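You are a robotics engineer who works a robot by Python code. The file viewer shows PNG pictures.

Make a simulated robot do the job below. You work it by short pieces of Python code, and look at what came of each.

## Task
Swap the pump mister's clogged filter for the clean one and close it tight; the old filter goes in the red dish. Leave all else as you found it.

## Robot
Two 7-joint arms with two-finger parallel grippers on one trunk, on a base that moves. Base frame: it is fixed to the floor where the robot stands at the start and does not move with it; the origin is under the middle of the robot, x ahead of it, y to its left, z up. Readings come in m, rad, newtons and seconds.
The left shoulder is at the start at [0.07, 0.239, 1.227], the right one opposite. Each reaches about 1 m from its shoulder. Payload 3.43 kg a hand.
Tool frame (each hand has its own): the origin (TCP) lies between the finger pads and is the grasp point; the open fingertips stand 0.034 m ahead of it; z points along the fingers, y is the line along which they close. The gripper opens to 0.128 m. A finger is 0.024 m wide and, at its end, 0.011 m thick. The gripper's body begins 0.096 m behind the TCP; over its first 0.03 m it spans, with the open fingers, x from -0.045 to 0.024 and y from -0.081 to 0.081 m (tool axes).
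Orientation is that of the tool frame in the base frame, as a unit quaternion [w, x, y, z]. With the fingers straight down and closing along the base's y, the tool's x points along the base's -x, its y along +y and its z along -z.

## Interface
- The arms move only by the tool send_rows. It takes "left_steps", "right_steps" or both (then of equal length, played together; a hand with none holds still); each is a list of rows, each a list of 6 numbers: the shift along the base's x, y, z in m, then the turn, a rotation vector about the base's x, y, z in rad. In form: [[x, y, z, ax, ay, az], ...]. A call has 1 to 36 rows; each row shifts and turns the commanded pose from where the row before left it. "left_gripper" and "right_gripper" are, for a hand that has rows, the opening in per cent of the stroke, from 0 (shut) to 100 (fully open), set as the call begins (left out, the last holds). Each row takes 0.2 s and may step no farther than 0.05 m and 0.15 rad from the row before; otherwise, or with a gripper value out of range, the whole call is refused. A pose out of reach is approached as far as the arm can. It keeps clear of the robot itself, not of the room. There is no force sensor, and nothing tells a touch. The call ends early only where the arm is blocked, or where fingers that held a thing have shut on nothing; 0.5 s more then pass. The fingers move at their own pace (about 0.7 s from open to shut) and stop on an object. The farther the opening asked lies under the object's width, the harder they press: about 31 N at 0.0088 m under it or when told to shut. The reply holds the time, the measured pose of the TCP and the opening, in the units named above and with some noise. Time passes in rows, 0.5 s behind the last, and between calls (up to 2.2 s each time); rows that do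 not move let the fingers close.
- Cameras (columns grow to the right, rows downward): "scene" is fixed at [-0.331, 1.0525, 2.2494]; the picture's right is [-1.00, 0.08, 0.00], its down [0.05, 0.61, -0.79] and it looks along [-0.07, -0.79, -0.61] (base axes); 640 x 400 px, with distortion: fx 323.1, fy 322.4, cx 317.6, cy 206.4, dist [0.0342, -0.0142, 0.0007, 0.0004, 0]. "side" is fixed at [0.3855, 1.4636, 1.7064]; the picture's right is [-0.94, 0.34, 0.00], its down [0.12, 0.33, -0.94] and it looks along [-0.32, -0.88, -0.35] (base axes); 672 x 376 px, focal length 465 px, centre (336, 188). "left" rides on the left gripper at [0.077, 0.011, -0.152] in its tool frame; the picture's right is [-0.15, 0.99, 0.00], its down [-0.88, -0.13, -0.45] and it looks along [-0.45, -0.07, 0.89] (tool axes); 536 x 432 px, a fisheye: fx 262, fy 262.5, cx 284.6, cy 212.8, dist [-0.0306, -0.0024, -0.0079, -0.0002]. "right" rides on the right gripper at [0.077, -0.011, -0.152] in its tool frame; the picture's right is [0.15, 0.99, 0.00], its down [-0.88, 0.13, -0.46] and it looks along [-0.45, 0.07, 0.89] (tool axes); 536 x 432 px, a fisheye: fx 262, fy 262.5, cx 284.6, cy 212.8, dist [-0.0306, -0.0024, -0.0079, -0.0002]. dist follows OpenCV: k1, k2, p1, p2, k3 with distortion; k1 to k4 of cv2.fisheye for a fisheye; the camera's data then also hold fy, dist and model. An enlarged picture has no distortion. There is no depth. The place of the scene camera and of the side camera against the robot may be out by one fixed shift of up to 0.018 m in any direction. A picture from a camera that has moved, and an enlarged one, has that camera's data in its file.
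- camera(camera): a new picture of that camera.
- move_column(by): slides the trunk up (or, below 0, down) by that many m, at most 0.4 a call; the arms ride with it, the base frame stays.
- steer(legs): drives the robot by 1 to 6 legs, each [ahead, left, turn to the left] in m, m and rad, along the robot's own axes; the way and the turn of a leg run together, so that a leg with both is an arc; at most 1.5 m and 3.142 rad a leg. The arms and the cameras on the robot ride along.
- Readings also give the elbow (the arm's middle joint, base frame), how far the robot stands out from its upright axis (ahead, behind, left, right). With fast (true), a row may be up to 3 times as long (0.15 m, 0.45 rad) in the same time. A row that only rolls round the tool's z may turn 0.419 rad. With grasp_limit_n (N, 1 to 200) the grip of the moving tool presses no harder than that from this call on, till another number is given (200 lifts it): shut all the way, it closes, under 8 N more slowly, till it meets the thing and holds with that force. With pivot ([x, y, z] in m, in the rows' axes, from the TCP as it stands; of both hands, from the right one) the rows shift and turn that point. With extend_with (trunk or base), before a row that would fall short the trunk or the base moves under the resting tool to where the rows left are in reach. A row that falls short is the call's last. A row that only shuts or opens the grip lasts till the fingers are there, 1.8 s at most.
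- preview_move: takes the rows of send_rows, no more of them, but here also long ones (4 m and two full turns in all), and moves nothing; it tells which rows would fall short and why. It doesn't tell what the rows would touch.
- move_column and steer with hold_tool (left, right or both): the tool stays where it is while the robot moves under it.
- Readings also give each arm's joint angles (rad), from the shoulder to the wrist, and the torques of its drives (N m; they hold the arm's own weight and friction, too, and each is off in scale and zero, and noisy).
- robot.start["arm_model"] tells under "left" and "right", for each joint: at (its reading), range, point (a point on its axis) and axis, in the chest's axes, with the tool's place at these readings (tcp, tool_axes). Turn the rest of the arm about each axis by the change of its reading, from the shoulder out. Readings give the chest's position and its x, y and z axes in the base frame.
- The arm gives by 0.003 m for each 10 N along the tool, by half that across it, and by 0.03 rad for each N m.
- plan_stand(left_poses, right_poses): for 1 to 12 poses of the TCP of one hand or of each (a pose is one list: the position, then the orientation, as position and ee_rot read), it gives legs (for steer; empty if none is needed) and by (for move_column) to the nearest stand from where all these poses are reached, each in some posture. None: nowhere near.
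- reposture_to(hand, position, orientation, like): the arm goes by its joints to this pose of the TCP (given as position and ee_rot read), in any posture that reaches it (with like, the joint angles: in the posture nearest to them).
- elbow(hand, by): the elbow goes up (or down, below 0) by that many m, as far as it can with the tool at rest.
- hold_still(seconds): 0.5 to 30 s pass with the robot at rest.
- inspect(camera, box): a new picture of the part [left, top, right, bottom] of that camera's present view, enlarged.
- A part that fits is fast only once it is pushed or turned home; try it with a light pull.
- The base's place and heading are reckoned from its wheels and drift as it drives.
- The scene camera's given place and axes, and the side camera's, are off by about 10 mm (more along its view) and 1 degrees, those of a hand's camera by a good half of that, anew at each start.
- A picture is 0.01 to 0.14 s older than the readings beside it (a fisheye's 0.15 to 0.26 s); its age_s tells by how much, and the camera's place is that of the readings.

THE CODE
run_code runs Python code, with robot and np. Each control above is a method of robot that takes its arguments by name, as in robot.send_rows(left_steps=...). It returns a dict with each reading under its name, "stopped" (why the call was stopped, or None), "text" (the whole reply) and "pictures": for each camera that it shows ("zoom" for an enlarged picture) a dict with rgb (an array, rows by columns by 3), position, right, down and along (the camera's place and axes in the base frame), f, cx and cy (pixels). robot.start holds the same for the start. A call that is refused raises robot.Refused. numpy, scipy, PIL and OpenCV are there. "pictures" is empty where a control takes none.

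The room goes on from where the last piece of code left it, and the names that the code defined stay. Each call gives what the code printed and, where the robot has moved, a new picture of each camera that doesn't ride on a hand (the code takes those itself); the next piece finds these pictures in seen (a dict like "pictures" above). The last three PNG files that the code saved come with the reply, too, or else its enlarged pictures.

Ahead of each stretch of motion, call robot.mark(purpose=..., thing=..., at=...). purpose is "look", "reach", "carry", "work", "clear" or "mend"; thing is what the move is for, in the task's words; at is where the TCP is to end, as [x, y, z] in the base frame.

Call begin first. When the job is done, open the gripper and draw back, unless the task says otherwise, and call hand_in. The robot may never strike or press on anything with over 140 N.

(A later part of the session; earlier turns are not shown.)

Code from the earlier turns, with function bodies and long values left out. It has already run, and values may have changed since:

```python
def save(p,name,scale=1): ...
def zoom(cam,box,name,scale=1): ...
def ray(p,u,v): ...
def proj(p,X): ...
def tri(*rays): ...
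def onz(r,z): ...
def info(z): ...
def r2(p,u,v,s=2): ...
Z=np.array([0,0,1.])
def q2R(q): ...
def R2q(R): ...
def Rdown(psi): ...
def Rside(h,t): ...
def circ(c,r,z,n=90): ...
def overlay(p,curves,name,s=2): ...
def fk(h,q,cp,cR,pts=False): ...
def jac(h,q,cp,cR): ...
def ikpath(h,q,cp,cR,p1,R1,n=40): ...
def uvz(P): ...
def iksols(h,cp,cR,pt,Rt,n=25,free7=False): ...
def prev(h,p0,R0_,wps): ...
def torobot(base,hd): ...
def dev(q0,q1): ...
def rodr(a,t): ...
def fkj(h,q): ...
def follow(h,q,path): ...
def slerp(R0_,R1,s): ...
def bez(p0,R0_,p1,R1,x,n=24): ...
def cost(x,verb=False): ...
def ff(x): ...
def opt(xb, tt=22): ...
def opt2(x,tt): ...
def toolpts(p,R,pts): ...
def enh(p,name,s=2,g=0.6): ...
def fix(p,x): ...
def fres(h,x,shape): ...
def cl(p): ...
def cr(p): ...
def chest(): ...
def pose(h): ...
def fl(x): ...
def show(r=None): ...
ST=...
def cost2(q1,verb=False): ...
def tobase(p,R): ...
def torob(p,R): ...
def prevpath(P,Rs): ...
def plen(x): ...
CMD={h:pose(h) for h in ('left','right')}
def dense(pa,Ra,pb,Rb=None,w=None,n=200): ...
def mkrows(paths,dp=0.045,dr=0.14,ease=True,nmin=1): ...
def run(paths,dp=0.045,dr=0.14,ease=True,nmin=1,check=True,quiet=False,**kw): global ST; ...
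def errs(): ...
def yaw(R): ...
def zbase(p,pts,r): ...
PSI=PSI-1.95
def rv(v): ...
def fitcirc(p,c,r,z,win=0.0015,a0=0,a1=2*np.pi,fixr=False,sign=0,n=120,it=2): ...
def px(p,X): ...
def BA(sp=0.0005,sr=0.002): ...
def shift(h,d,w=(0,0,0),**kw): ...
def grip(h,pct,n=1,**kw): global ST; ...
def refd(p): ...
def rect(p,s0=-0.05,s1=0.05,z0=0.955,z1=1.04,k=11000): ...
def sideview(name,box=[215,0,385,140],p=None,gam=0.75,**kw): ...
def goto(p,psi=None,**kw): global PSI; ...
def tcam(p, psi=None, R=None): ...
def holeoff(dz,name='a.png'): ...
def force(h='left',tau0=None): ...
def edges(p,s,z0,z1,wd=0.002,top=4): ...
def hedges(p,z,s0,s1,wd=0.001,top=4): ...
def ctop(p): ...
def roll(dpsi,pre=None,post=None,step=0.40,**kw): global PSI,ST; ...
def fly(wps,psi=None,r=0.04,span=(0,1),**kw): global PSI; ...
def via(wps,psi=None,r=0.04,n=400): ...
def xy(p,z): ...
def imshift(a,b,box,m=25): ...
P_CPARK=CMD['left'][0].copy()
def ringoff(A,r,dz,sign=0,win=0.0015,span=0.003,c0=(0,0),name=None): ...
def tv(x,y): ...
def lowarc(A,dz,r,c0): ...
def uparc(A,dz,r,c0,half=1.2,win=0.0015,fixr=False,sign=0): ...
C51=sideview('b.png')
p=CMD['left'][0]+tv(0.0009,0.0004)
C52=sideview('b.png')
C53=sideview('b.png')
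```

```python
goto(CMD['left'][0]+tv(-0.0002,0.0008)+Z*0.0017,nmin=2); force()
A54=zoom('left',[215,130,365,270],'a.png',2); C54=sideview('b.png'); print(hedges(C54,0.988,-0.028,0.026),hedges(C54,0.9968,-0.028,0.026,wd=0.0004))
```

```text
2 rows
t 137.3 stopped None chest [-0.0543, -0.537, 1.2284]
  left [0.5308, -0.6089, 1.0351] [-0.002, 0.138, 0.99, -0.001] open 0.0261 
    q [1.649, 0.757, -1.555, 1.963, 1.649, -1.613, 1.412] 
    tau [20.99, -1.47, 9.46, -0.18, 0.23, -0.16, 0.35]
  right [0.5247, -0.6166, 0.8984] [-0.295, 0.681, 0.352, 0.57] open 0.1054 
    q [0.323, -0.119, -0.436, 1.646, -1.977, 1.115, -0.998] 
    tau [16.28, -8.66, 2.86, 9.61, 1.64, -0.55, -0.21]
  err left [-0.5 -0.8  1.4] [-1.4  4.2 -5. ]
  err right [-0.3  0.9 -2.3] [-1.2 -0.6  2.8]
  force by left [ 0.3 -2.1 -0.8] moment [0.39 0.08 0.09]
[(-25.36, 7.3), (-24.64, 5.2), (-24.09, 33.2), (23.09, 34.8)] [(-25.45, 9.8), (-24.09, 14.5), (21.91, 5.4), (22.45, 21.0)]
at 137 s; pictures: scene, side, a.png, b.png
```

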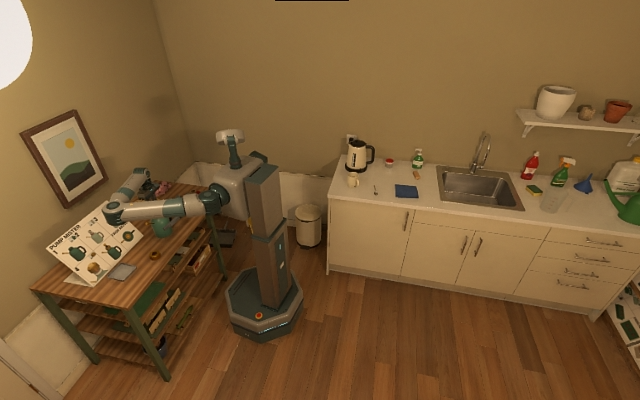

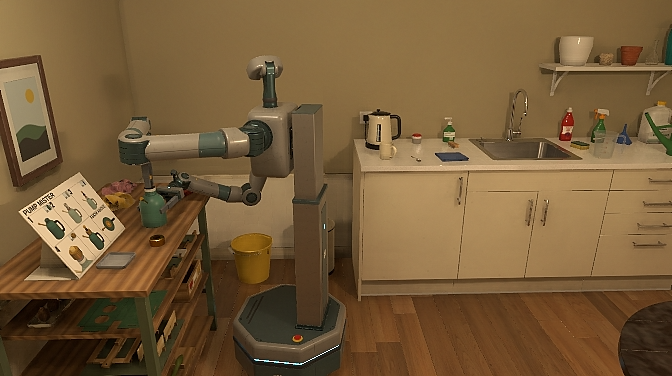

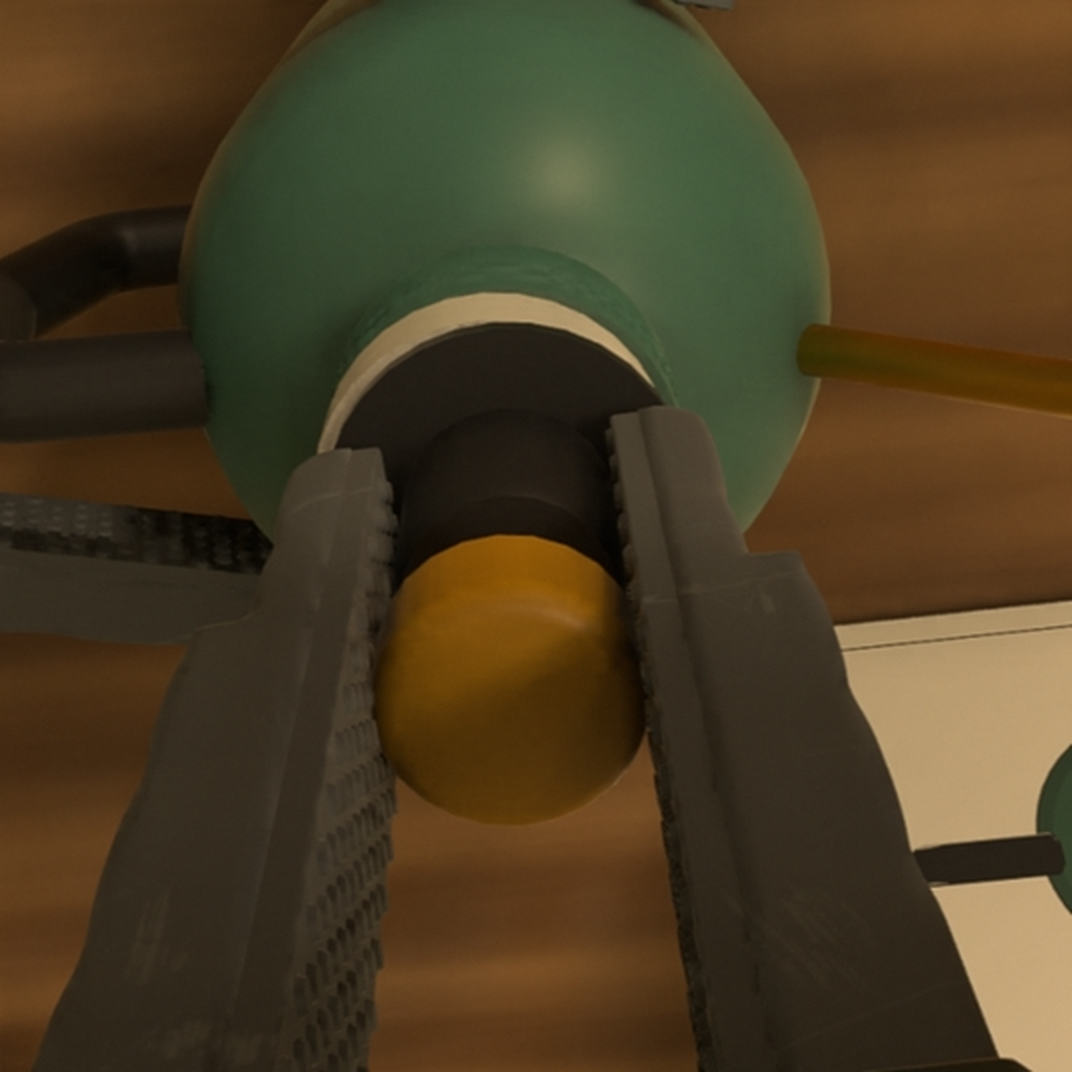

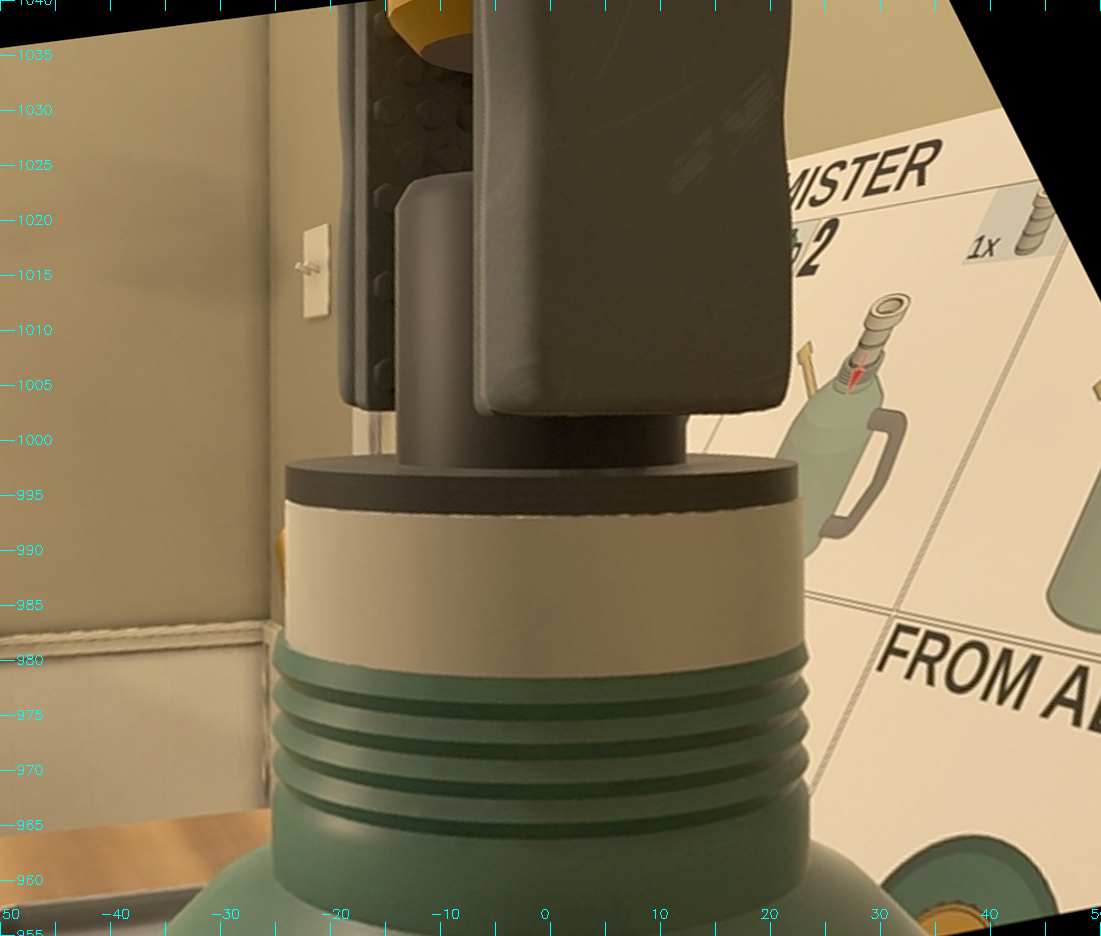

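```python
P_PSEAT=CMD['left'][0].copy(); M_PSEAT=pose('left')[0]
robot.mark(purpose='clear',thing="pump mister's pump",at=fl(xy(P_PSEAT,1.11)))
grip('left',60,grasp_limit_n=200)
robot.mark(purpose='reach',thing="pump mister's screw collar",at=fl(P_CPARK))
PC2=P_CPARK+tv(-0.0015,-0.0008)
fly([xy(P_PSEAT,1.125),xy(PC2,1.09),xy(PC2,0.885)],r=[0.03,0.08],dp=0.04)
C55=sideview('b.png'); print(hedges(C55,0.988,-0.028,0.026),hedges(C55,0.9968,-0.028,0.026,wd=0.0004))
A55=zoom('left',[215,130,365,270],'a.png',2)
d=ringoff(A55,0.0149,-0.0095-(ST['left_position'][2]-0.8597),sign=1,name='a.png')
```

```text
t 138.1 stopped None chest [-0.0543, -0.537, 1.2284]
  left [0.5301, -0.6073, 1.0325] [0.002, 0.137, 0.991, 0.0] open 0.0766 
    q [1.648, 0.759, -1.557, 1.974, 1.639, -1.609, 1.421] 
    tau [23.62, -0.02, 9.71, 0.15, 0.26, -0.24, 0.2]
  right [0.5247, -0.6166, 0.8984] [-0.294, 0.681, 0.351, 0.57] open 0.1054 
    q [0.323, -0.119, -0.436, 1.648, -1.977, 1.115, -0.998] 
    tau [16.14, -9.24, 2.77, 9.27, 1.26, -0.44, 0.02]
  err left [-1.2  0.8 -1.2] [-0.5 -4.  -2.7]
  err right [-0.3  0.9 -2.3] [-1.4 -0.7  0.3]
13 rows
t 142.0 stopped None chest [-0.054, -0.5344, 1.2312]
  left [0.5199, -0.3901, 0.8847] [0.0, 0.137, 0.991, 0.0] open 0.0766 
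    q [1.374, 1.278, -1.67, 2.187, 1.351, -1.37, 1.14] 
    tau [12.99, 3.19, 8.49, 1.59, 0.35, -0.39, 0.13]
  right [0.5246, -0.6167, 0.8984] [-0.294, 0.681, 0.351, 0.57] open 0.1054 
    q [0.321, -0.117, -0.435, 1.641, -1.972, 1.114, -1.007] 
    tau [17.15, -8.35, 2.54, 9.24, 1.41, -0.56, -0.19]
  err left [ 1.3  0.7 -0.3] [ 0.   0.  -2.7]
  err right [-0.4  0.8 -2.3] [-1.4 -0.7  0.3]
[(-25.36, 7.6), (-24.64, 11.0), (-24.18, 41.5), (23.09, 32.0)] [(-26.0, 3.7), (-25.45, 9.4), (-24.18, 15.0), (22.45, 17.5)]
ring rel TCP mm [ -2.92  -0.31 -34.5 ] r 15.0 112 tool xy [ 2.72 -1.08]
at 142 s; pictures: scene, side, b.png, a.png
```

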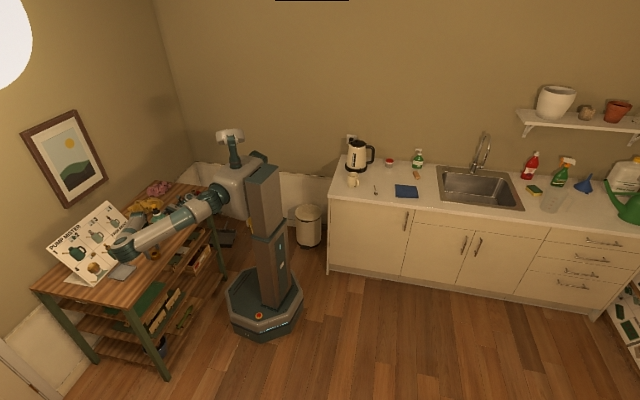

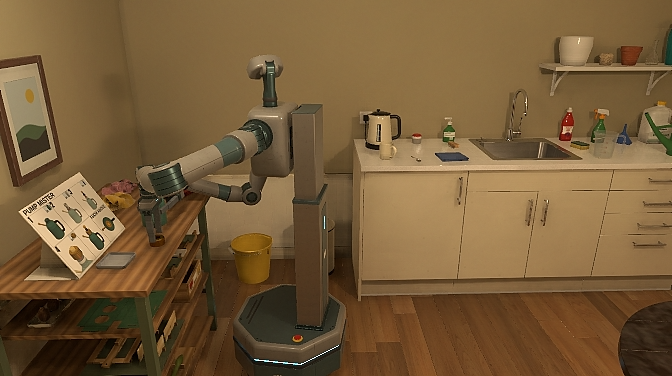

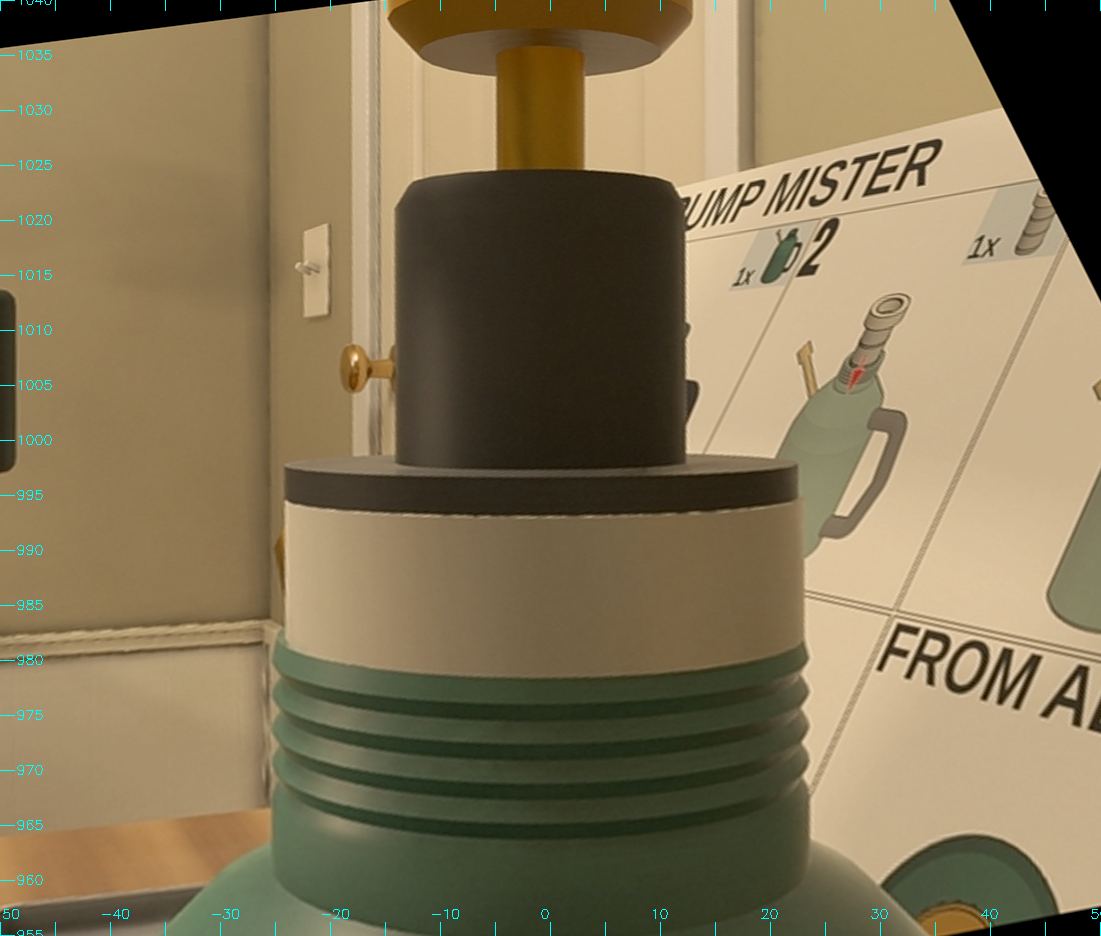

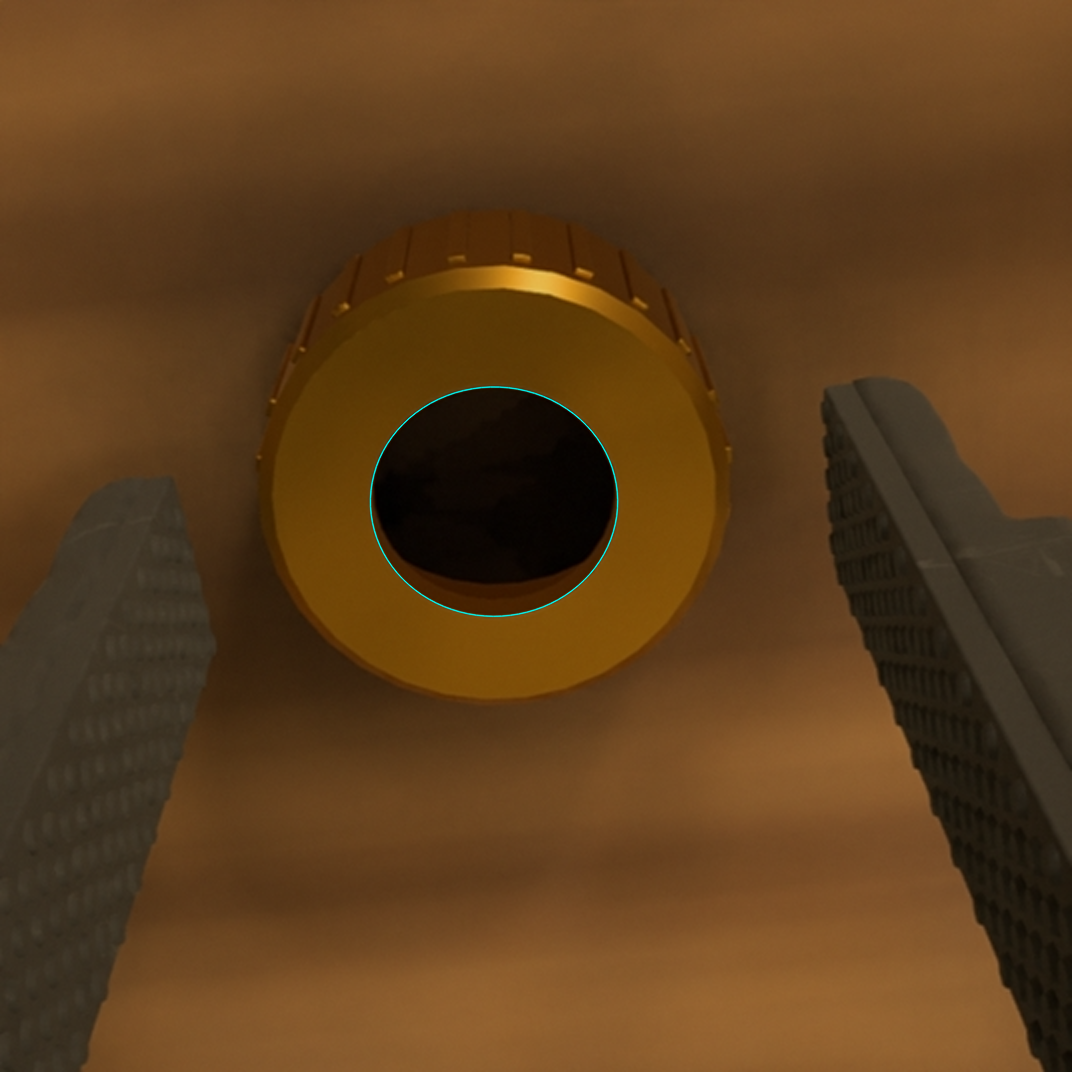

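```python
goto(xy(CMD['left'][0]+tv(0.0013,-0.0008),0.8608),dp=0.012)
d,A56=holeoff(-0.0085,'x.png'); o=d@Rdown(PSI)
assert abs(o[1]-0.0003)<0.002 and abs(o[0])<0.0025
grip('left',0)
d,A57=holeoff(-0.0085,'x.png'); o=d@Rdown(PSI)
assert 0.054<ST['left_opening']<0.06
PN3=P_PSEAT+tv(0.0016-o[0],-0.0012)
robot.mark(purpose='carry',thing="pump mister's screw collar",at=fl(xy(PN3,1.018)))
fly([xy(CMD['left'][0],1.11),xy(PN3,1.135),xy(PN3,1.073)],r=[0.08,0.03],dp=0.03)
A58=zoom('left',[215,130,365,270],'a.png',2); C58=sideview('b.png',z0=0.965,z1=1.05,box=[225,0,375,110])
```

```text
4 rows
t 143.3 stopped None chest [-0.0539, -0.5345, 1.2313]
  left [0.5192, -0.3917, 0.859] [0.0, 0.137, 0.991, 0.0] open 0.0766 
    q [1.323, 1.258, -1.688, 2.166, 1.3, -1.326, 1.152] 
    tau [12.77, 4.32, 8.7, 2.1, 0.1, -0.22, 0.41]
  right [0.5246, -0.6167, 0.8984] [-0.294, 0.681, 0.351, 0.57] open 0.1054 
    q [0.321, -0.117, -0.435, 1.641, -1.972, 1.114, -1.007] 
    tau [16.95, -9.19, 2.69, 9.5, 1.32, -0.57, -0.08]
  err left [ 2.1 -0.5 -1.8] [ 0.   0.  -2.7]
  err right [-0.4  0.8 -2.3] [-1.4 -0.7  0.3]
hole rel TCP mm [-2.55  1.57 -8.5 ] r 14.84 114 tool xy [2.88 0.83] cam [ 0.4475 -0.3601  1.0108]
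Traceback (most recent call last):
  File "code80", line 3, in <module>
    assert abs(o[1]-0.0003)<0.002 and abs(o[0])<0.0025
           ^^^^^^^^^^^^^^^^^^^^^^^^^^^^^^^^^^^^^^^^^^^
AssertionError
at 143 s; pictures: scene, side, x.png
```

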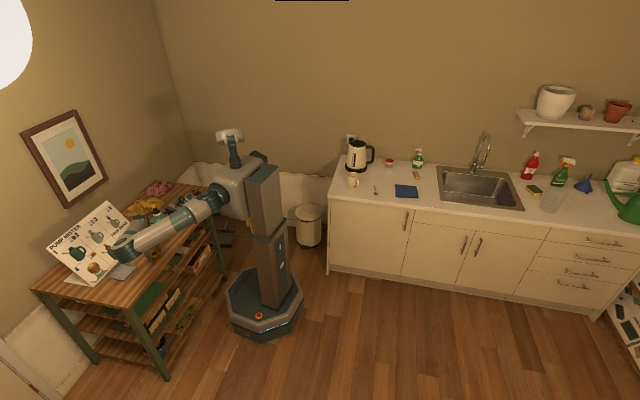

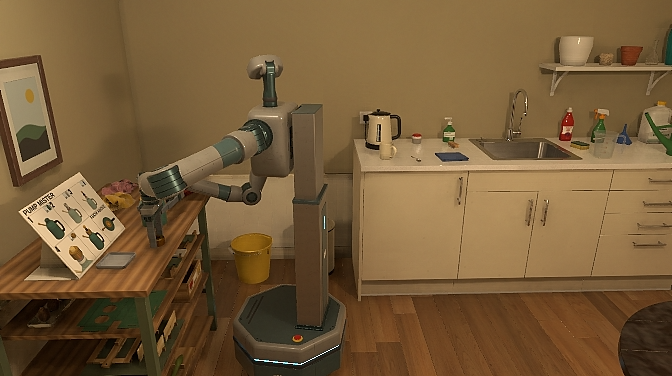

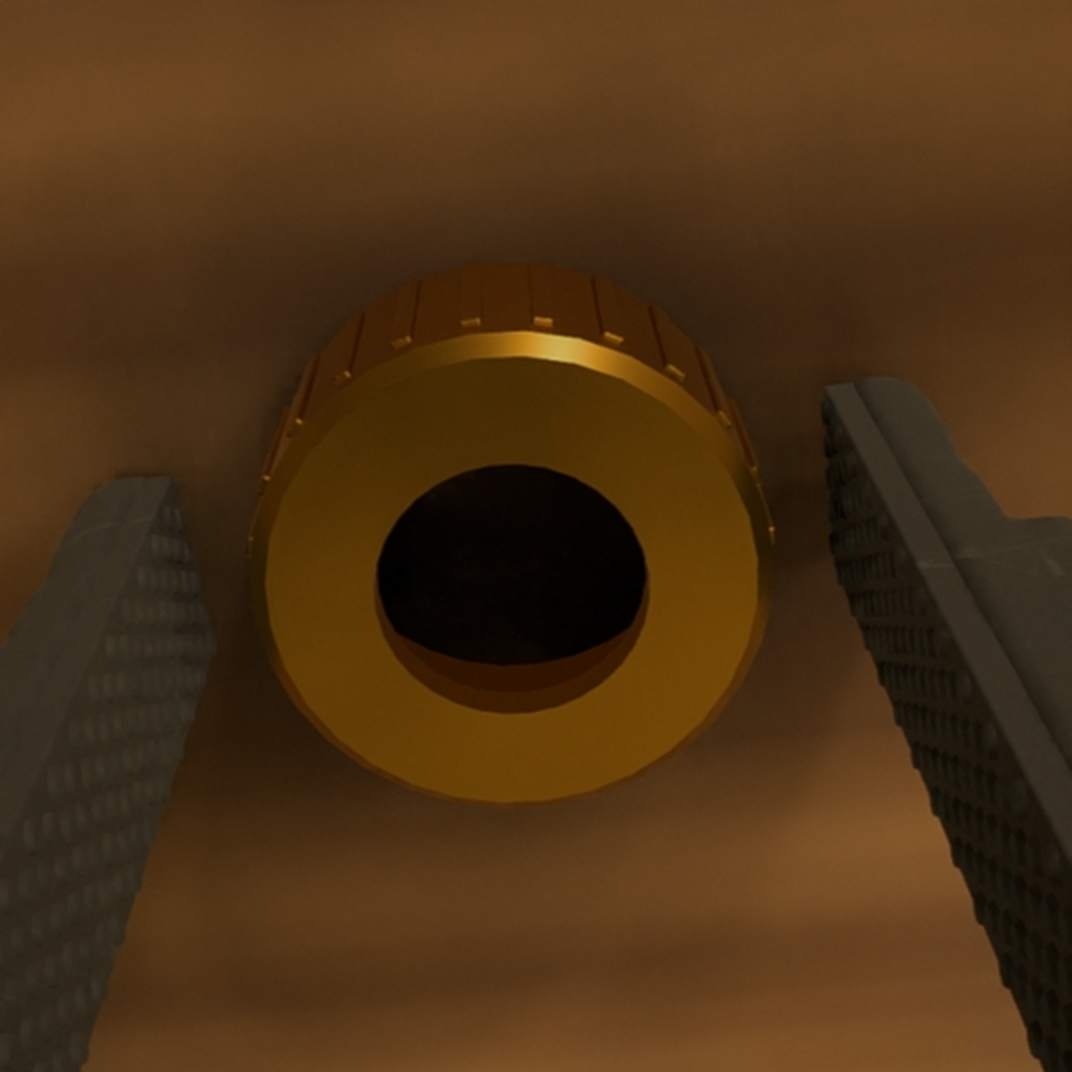

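```python
print(PSI, CMD['left'][0], pose('left')[0])
o,pic=holeoff(-0.0085,'h.png'); print(o)
```

```text
-0.2719999999999998 [ 0.51711514 -0.39123283  0.8608    ] [ 0.5192 -0.3917  0.859 ]
hole rel TCP mm [-2.55  1.57 -8.5 ] r 14.84 114 tool xy [2.88 0.82] cam [ 0.4475 -0.3601  1.0108]
[-0.00255072  0.00156762 -0.0085    ]
at 143 s; pictures: h.png
```

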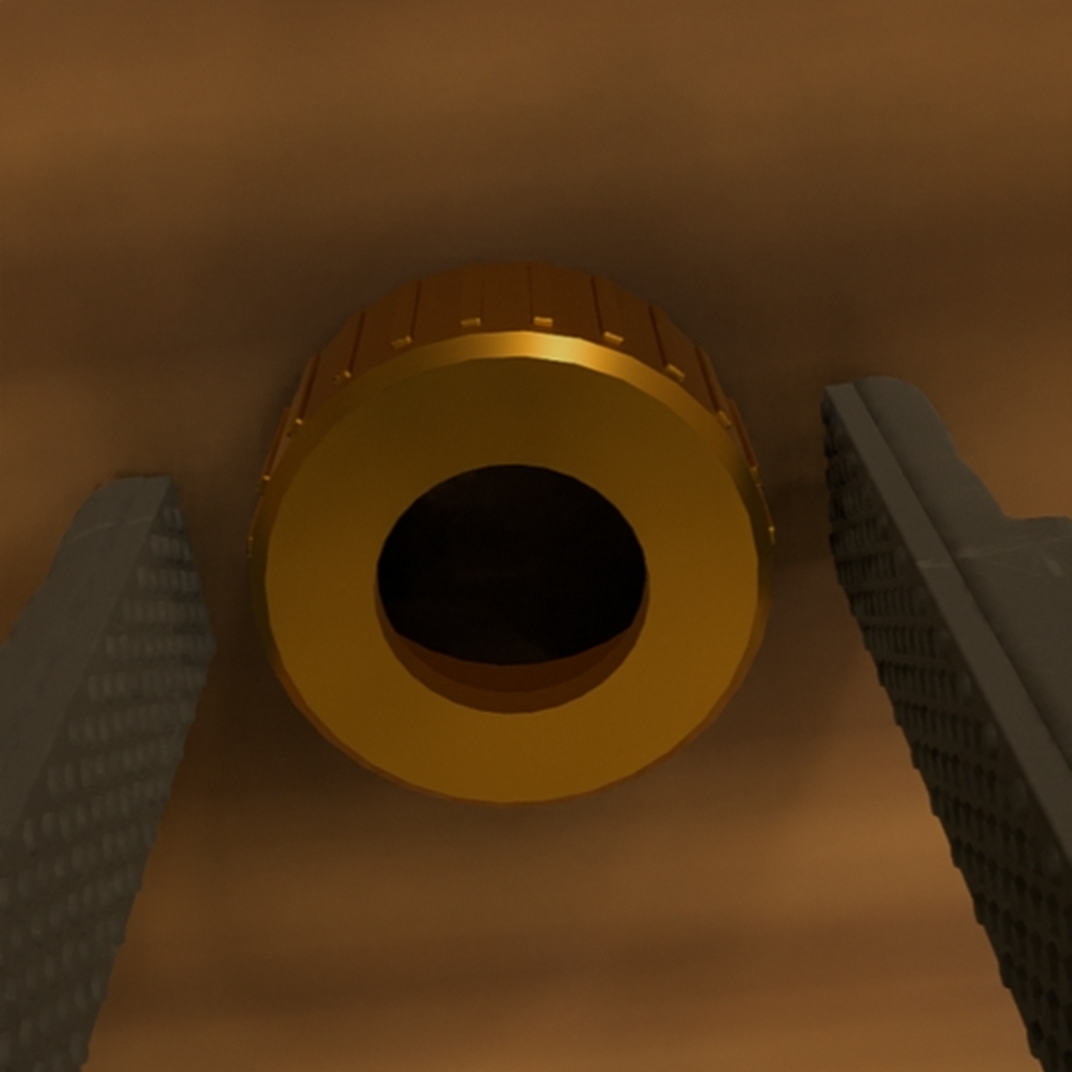

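```python
tgt=CMD['left'][0]+tv(0.0022,0.0003)
robot.mark(purpose='reach',thing="pump mister's screw collar",at=fl(tgt))
goto(tgt)
o,pic=holeoff(-0.0085,'h.png')
ox=(o@Rdown(PSI))[0]
if abs(ox-0.0004)<0.0016:
    grip('left',0)
    o,pic=holeoff(-0.0085,'h.png')
```

```text
2 rows
t 144.0 stopped None chest [-0.054, -0.5344, 1.2312]
  left [0.515, -0.392, 0.8588] [0.0, 0.137, 0.991, 0.0] open 0.0766 
    q [1.321, 1.262, -1.688, 2.178, 1.295, -1.326, 1.161] 
    tau [12.82, 5.06, 7.94, 2.59, 0.24, -0.2, 0.3]
  right [0.5246, -0.6167, 0.8984] [-0.294, 0.681, 0.351, 0.57] open 0.1054 
    q [0.321, -0.117, -0.435, 1.641, -1.972, 1.114, -1.007] 
    tau [15.92, -9.28, 2.56, 9.88, 1.49, -0.65, -0.24]
  err left [-0.1 -1.6 -2. ] [ 0.   0.  -2.7]
  err right [-0.4  0.8 -2.3] [-1.4 -0.7  0.3]
hole rel TCP mm [-0.01  1.01 -8.5 ] r 14.93 115 tool xy [0.28 0.97] cam [ 0.4435 -0.3598  1.0112]
t 145.0 stopped None chest [-0.054, -0.5344, 1.2313]
  left [0.5151, -0.3918, 0.8586] [-0.001, 0.137, 0.991, 0.0] open 0.0568 
    q [1.319, 1.262, -1.686, 2.175, 1.3, -1.326, 1.155] 
    tau [12.3, 4.7, 8.78, 2.17, 0.03, -0.15, 0.34]
  right [0.5246, -0.6167, 0.8984] [-0.294, 0.681, 0.351, 0.57] open 0.1054 
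    q [0.321, -0.117, -0.435, 1.641, -1.972, 1.114, -1.007] 
    tau [16.51, -9.12, 2.85, 9.13, 1.47, -0.51, 0.09]
  err left [ 0.  -1.4 -2.2] [ 0.3  2.  -2.7]
  err right [-0.4  0.8 -2.3] [-1.4 -0.7  0.3]
hole rel TCP mm [ 2.09 -0.33 -8.5 ] r 15.01 115 tool xy [-2.11  0.24] cam [ 0.4446 -0.3596  1.0113]
at 145 s; pictures: scene, side, h.png
```

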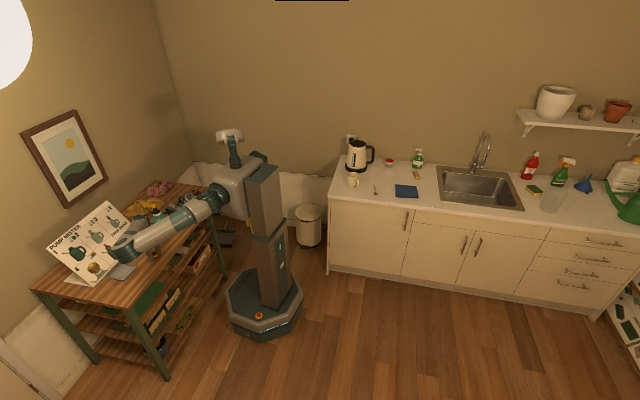

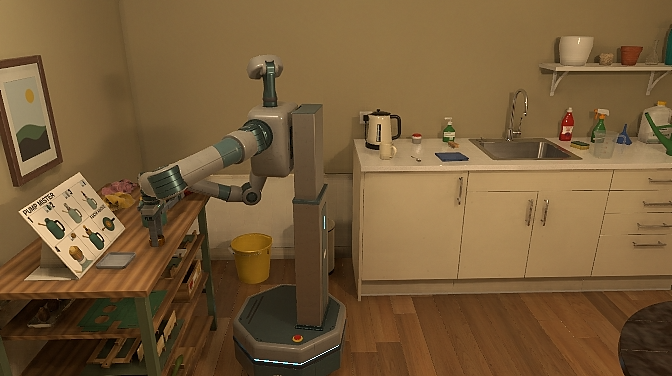

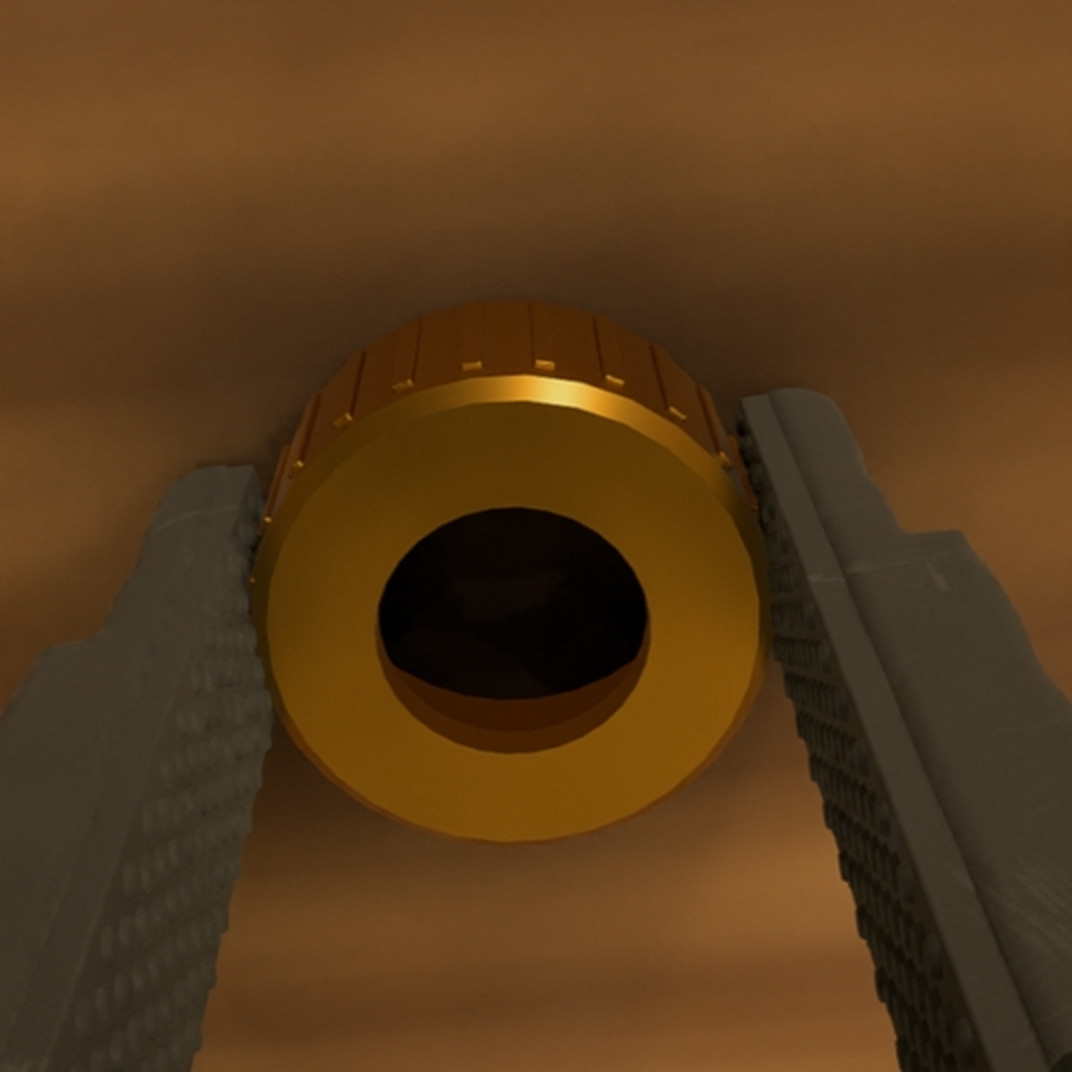

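```python
ox=(o@Rdown(PSI))[0]
PN3=P_PSEAT+tv(0.0016-ox,-0.0012); print(PN3)
robot.mark(purpose='carry',thing="pump mister's screw collar",at=fl(xy(PN3,1.019)))
fly([CMD['left'][0],xy(CMD['left'][0],1.11),xy(PN3,1.135),xy(PN3,1.095)][1:],r=[0.08,0.03],dp=0.03)
o,pic=holeoff(-0.0085,'h.png')
p=sideview('s.png')
```

```text
[ 0.52739948 -0.60825455  1.0337    ]
17 rows
t 148.9 stopped None chest [-0.0541, -0.5361, 1.2335]
  left [0.5277, -0.6083, 1.0959] [-0.001, 0.138, 0.99, -0.001] open 0.0568 
    q [1.73, 0.749, -1.501, 1.943, 1.744, -1.693, 1.412] 
    tau [22.47, -0.44, 9.45, -0.41, 0.21, -0.23, 0.32]
  right [0.5248, -0.6166, 0.8984] [-0.295, 0.681, 0.352, 0.57] open 0.1054 
    q [0.319, -0.117, -0.436, 1.639, -1.972, 1.112, -1.011] 
    tau [16.36, -8.75, 2.13, 9.79, 1.32, -0.39, -0.13]
  err left [ 0.3 -0.   0.9] [-1.7  2.3 -5. ]
  err right [-0.2  0.9 -2.3] [-1.2 -0.6  2.8]
hole rel TCP mm [ 2.11 -0.31 -8.5 ] r 15.04 93 tool xy [-2.11  0.27] cam [ 0.4579 -0.5757  1.2479]
at 149 s; pictures: scene, side, h.png, s.png
```

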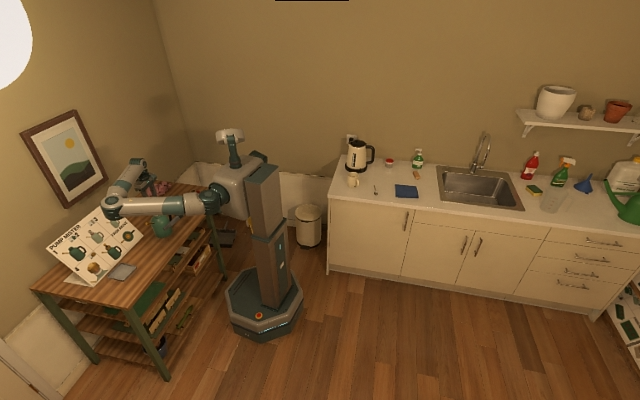

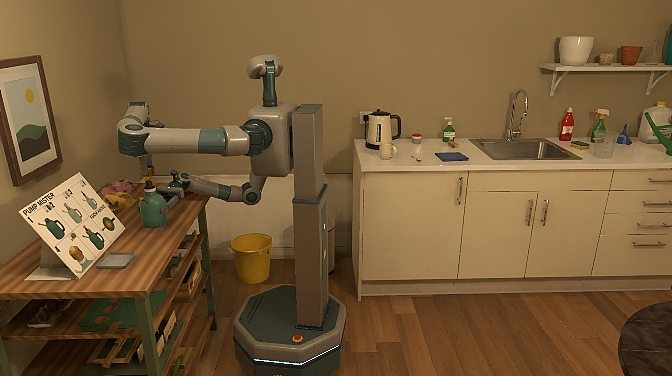

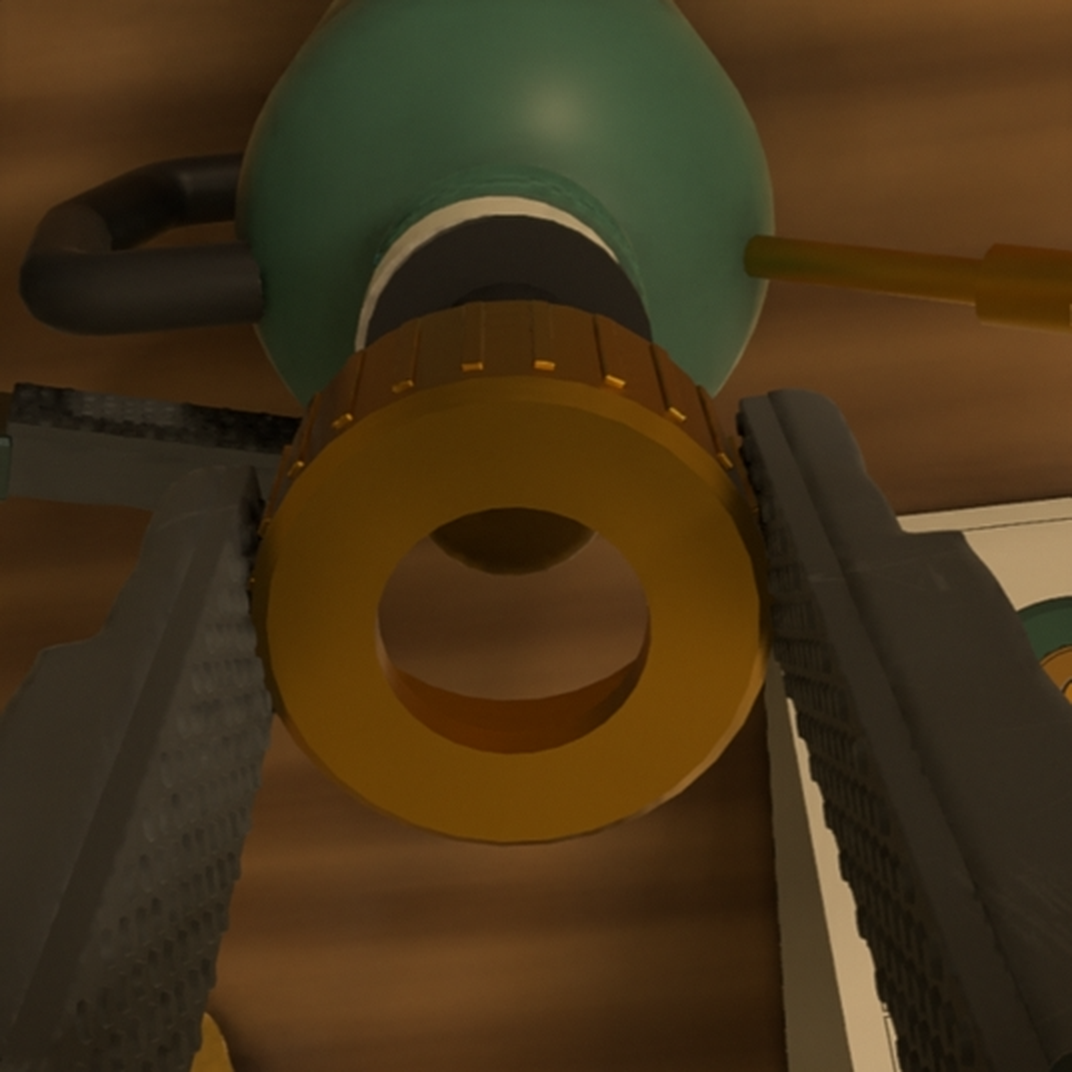

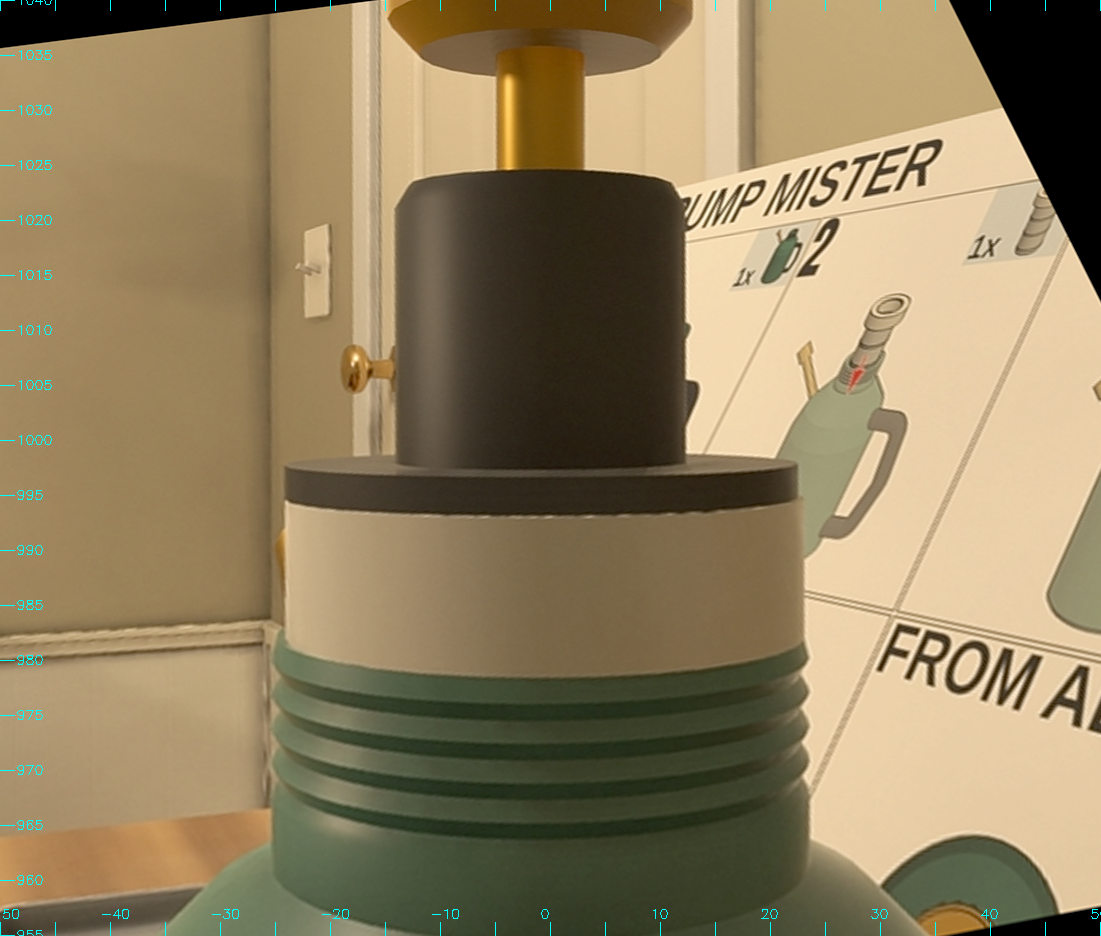

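```python
goto(xy(PN3,1.068),dp=0.015)
pic=zoom('left',[215,130,365,270],'h.png',2)
p=sideview('s.png',z0=0.975,z1=1.06)
for z in (1.036,1.039,1.042): print(z,hedges(p,z,-0.036,-0.025),hedges(p,z,0.023,0.035))
```

```text
3 rows
t 150.1 stopped None chest [-0.0541, -0.5362, 1.2334]
  left [0.527, -0.6074, 1.0685] [-0.001, 0.137, 0.991, -0.001] open 0.0568 
    q [1.686, 0.754, -1.517, 1.962, 1.698, -1.66, 1.421] 
    tau [22.91, -0.25, 9.85, -0.12, 0.33, -0.32, 0.21]
  right [0.5248, -0.6166, 0.8984] [-0.294, 0.681, 0.351, 0.571] open 0.1054 
    q [0.319, -0.117, -0.436, 1.639, -1.972, 1.112, -1.009] 
    tau [16.18, -8.84, 3.0, 9.57, 1.55, -0.53, -0.27]
  err left [-0.4  0.9  0.5] [-1.7  2.3 -2.7]
  err right [-0.2  0.9 -2.3] [-0.7 -2.1 -0.3]
1.036 [(-31.91, 14.3), (-31.36, 15.3), (-30.91, 3.8), (-25.73, 2.8)] [(24.73, 1.3), (28.09, 5.6), (28.45, 9.4), (29.0, 22.2)]
1.039 [(-30.09, 2.9), (-26.91, 3.1), (-26.27, 3.5), (-25.64, 3.4)] [(24.73, 5.4), (27.64, 15.3), (28.55, 17.9), (29.09, 26.9)]
1.042 [] [(27.64, 13.0), (28.55, 14.9), (29.09, 29.6), (34.82, 13.9)]
at 150 s; pictures: scene, side, h.png, s.png
```

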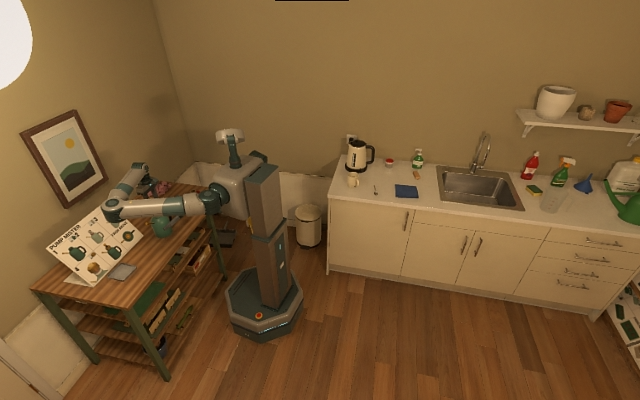

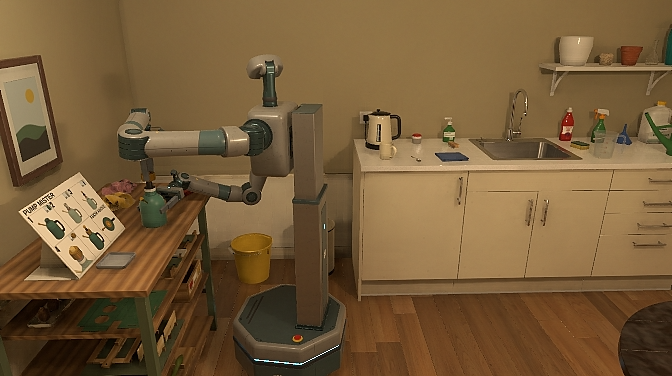

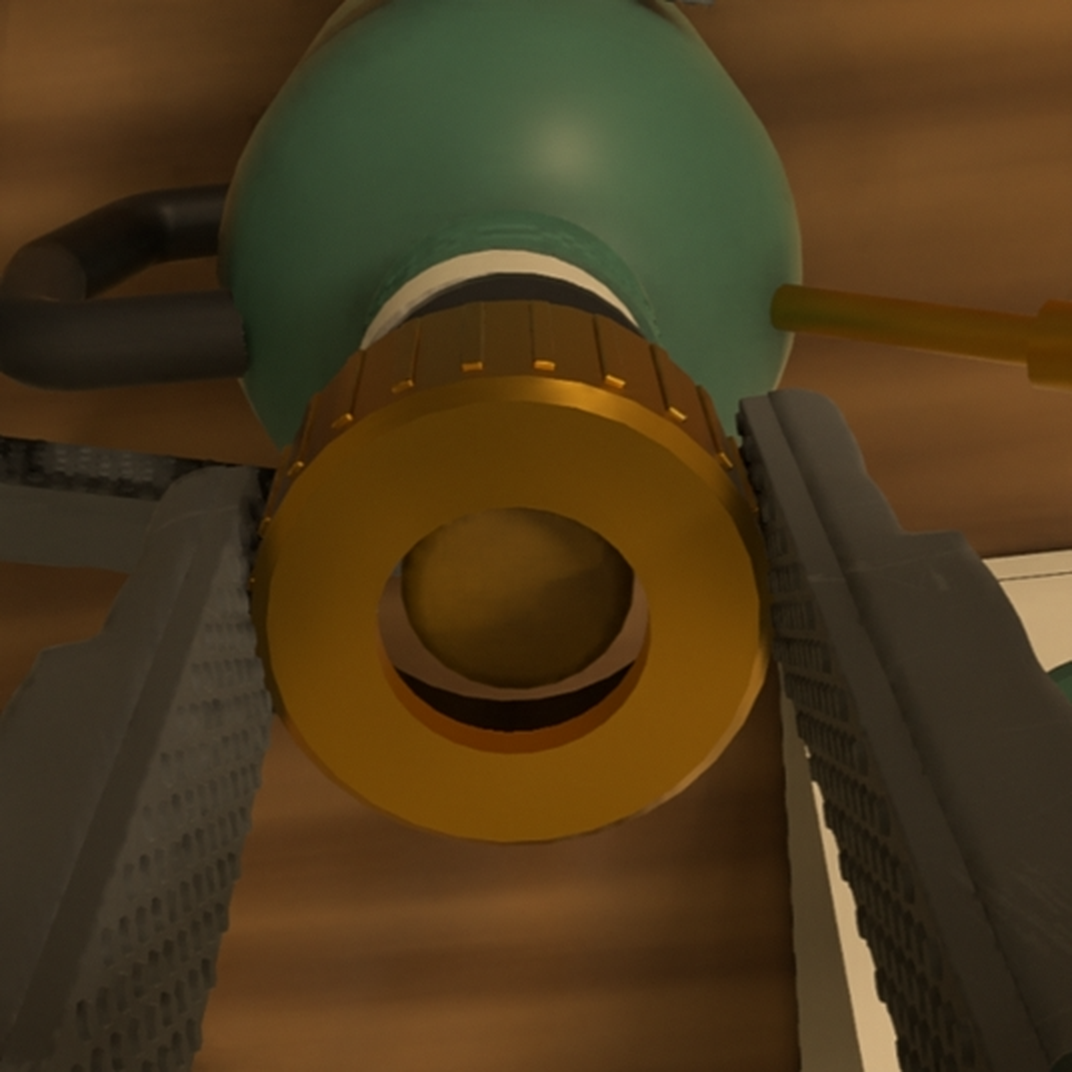

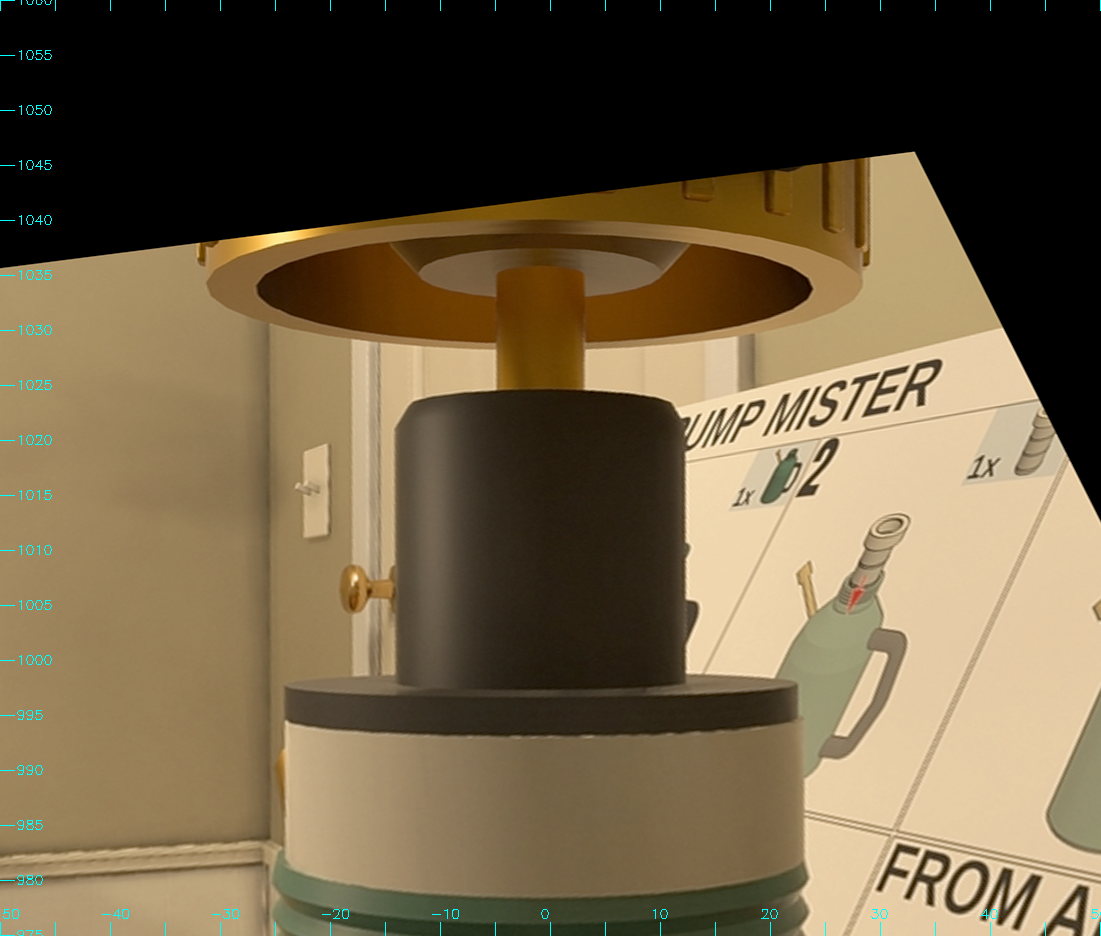

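```python
PN3=PN3+tv(-0.0006,0)
goto(xy(PN3,1.036),dp=0.008)
force()
pic=zoom('left',[215,130,365,270],'h.png',2)
p=sideview('s.png')
for z in (1.002,1.003,1.004,1.008): print(z,hedges(p,z,-0.036,-0.025),hedges(p,z,0.023,0.035))
```

```text
6 rows
t 151.7 stopped None chest [-0.054, -0.5362, 1.2334]
  left [0.5266, -0.6074, 1.0345] [-0.001, 0.137, 0.991, -0.001] open 0.0568 
    q [1.632, 0.757, -1.536, 1.977, 1.642, -1.623, 1.428] 
    tau [22.44, -0.17, 9.94, -0.07, 0.28, -0.35, 0.25]
  right [0.5247, -0.6166, 0.8984] [-0.295, 0.681, 0.352, 0.57] open 0.1054 
    q [0.319, -0.117, -0.436, 1.641, -1.972, 1.112, -1.009] 
    tau [15.95, -8.4, 2.61, 9.12, 1.36, -0.43, -0.04]
  err left [-1.4  1.  -1.5] [-1.7  2.3 -2.7]
  err right [-0.3  0.9 -2.3] [-1.2 -0.6  2.8]
  force by left [ 0.5 -0.4  1.6] moment [ 0.2   0.14 -0.01]
1.002 [(-32.64, 12.8), (-30.82, 11.1), (-28.18, 11.4), (-27.18, 14.0)] [(24.55, 7.0), (27.55, 11.4), (28.36, 11.9), (32.36, 26.9)]
1.003 [(-32.64, 21.3), (-32.18, 16.0), (-28.18, 16.9), (-27.18, 18.6)] [(27.55, 17.0), (28.36, 21.3), (29.0, 12.7), (30.27, 16.8)]
1.004 [(-32.64, 20.9), (-32.18, 15.6), (-28.18, 16.3), (-27.18, 18.7)] [(27.55, 15.8), (28.36, 25.2), (29.0, 14.0), (30.27, 30.5)]
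1.008 [(-32.64, 18.6), (-31.64, 16.7), (-28.18, 18.8), (-27.18, 21.0)] [(28.91, 22.1), (29.73, 3.8), (30.36, 29.6), (30.91, 1.4)]
at 152 s; pictures: scene, side, h.png, s.png
```

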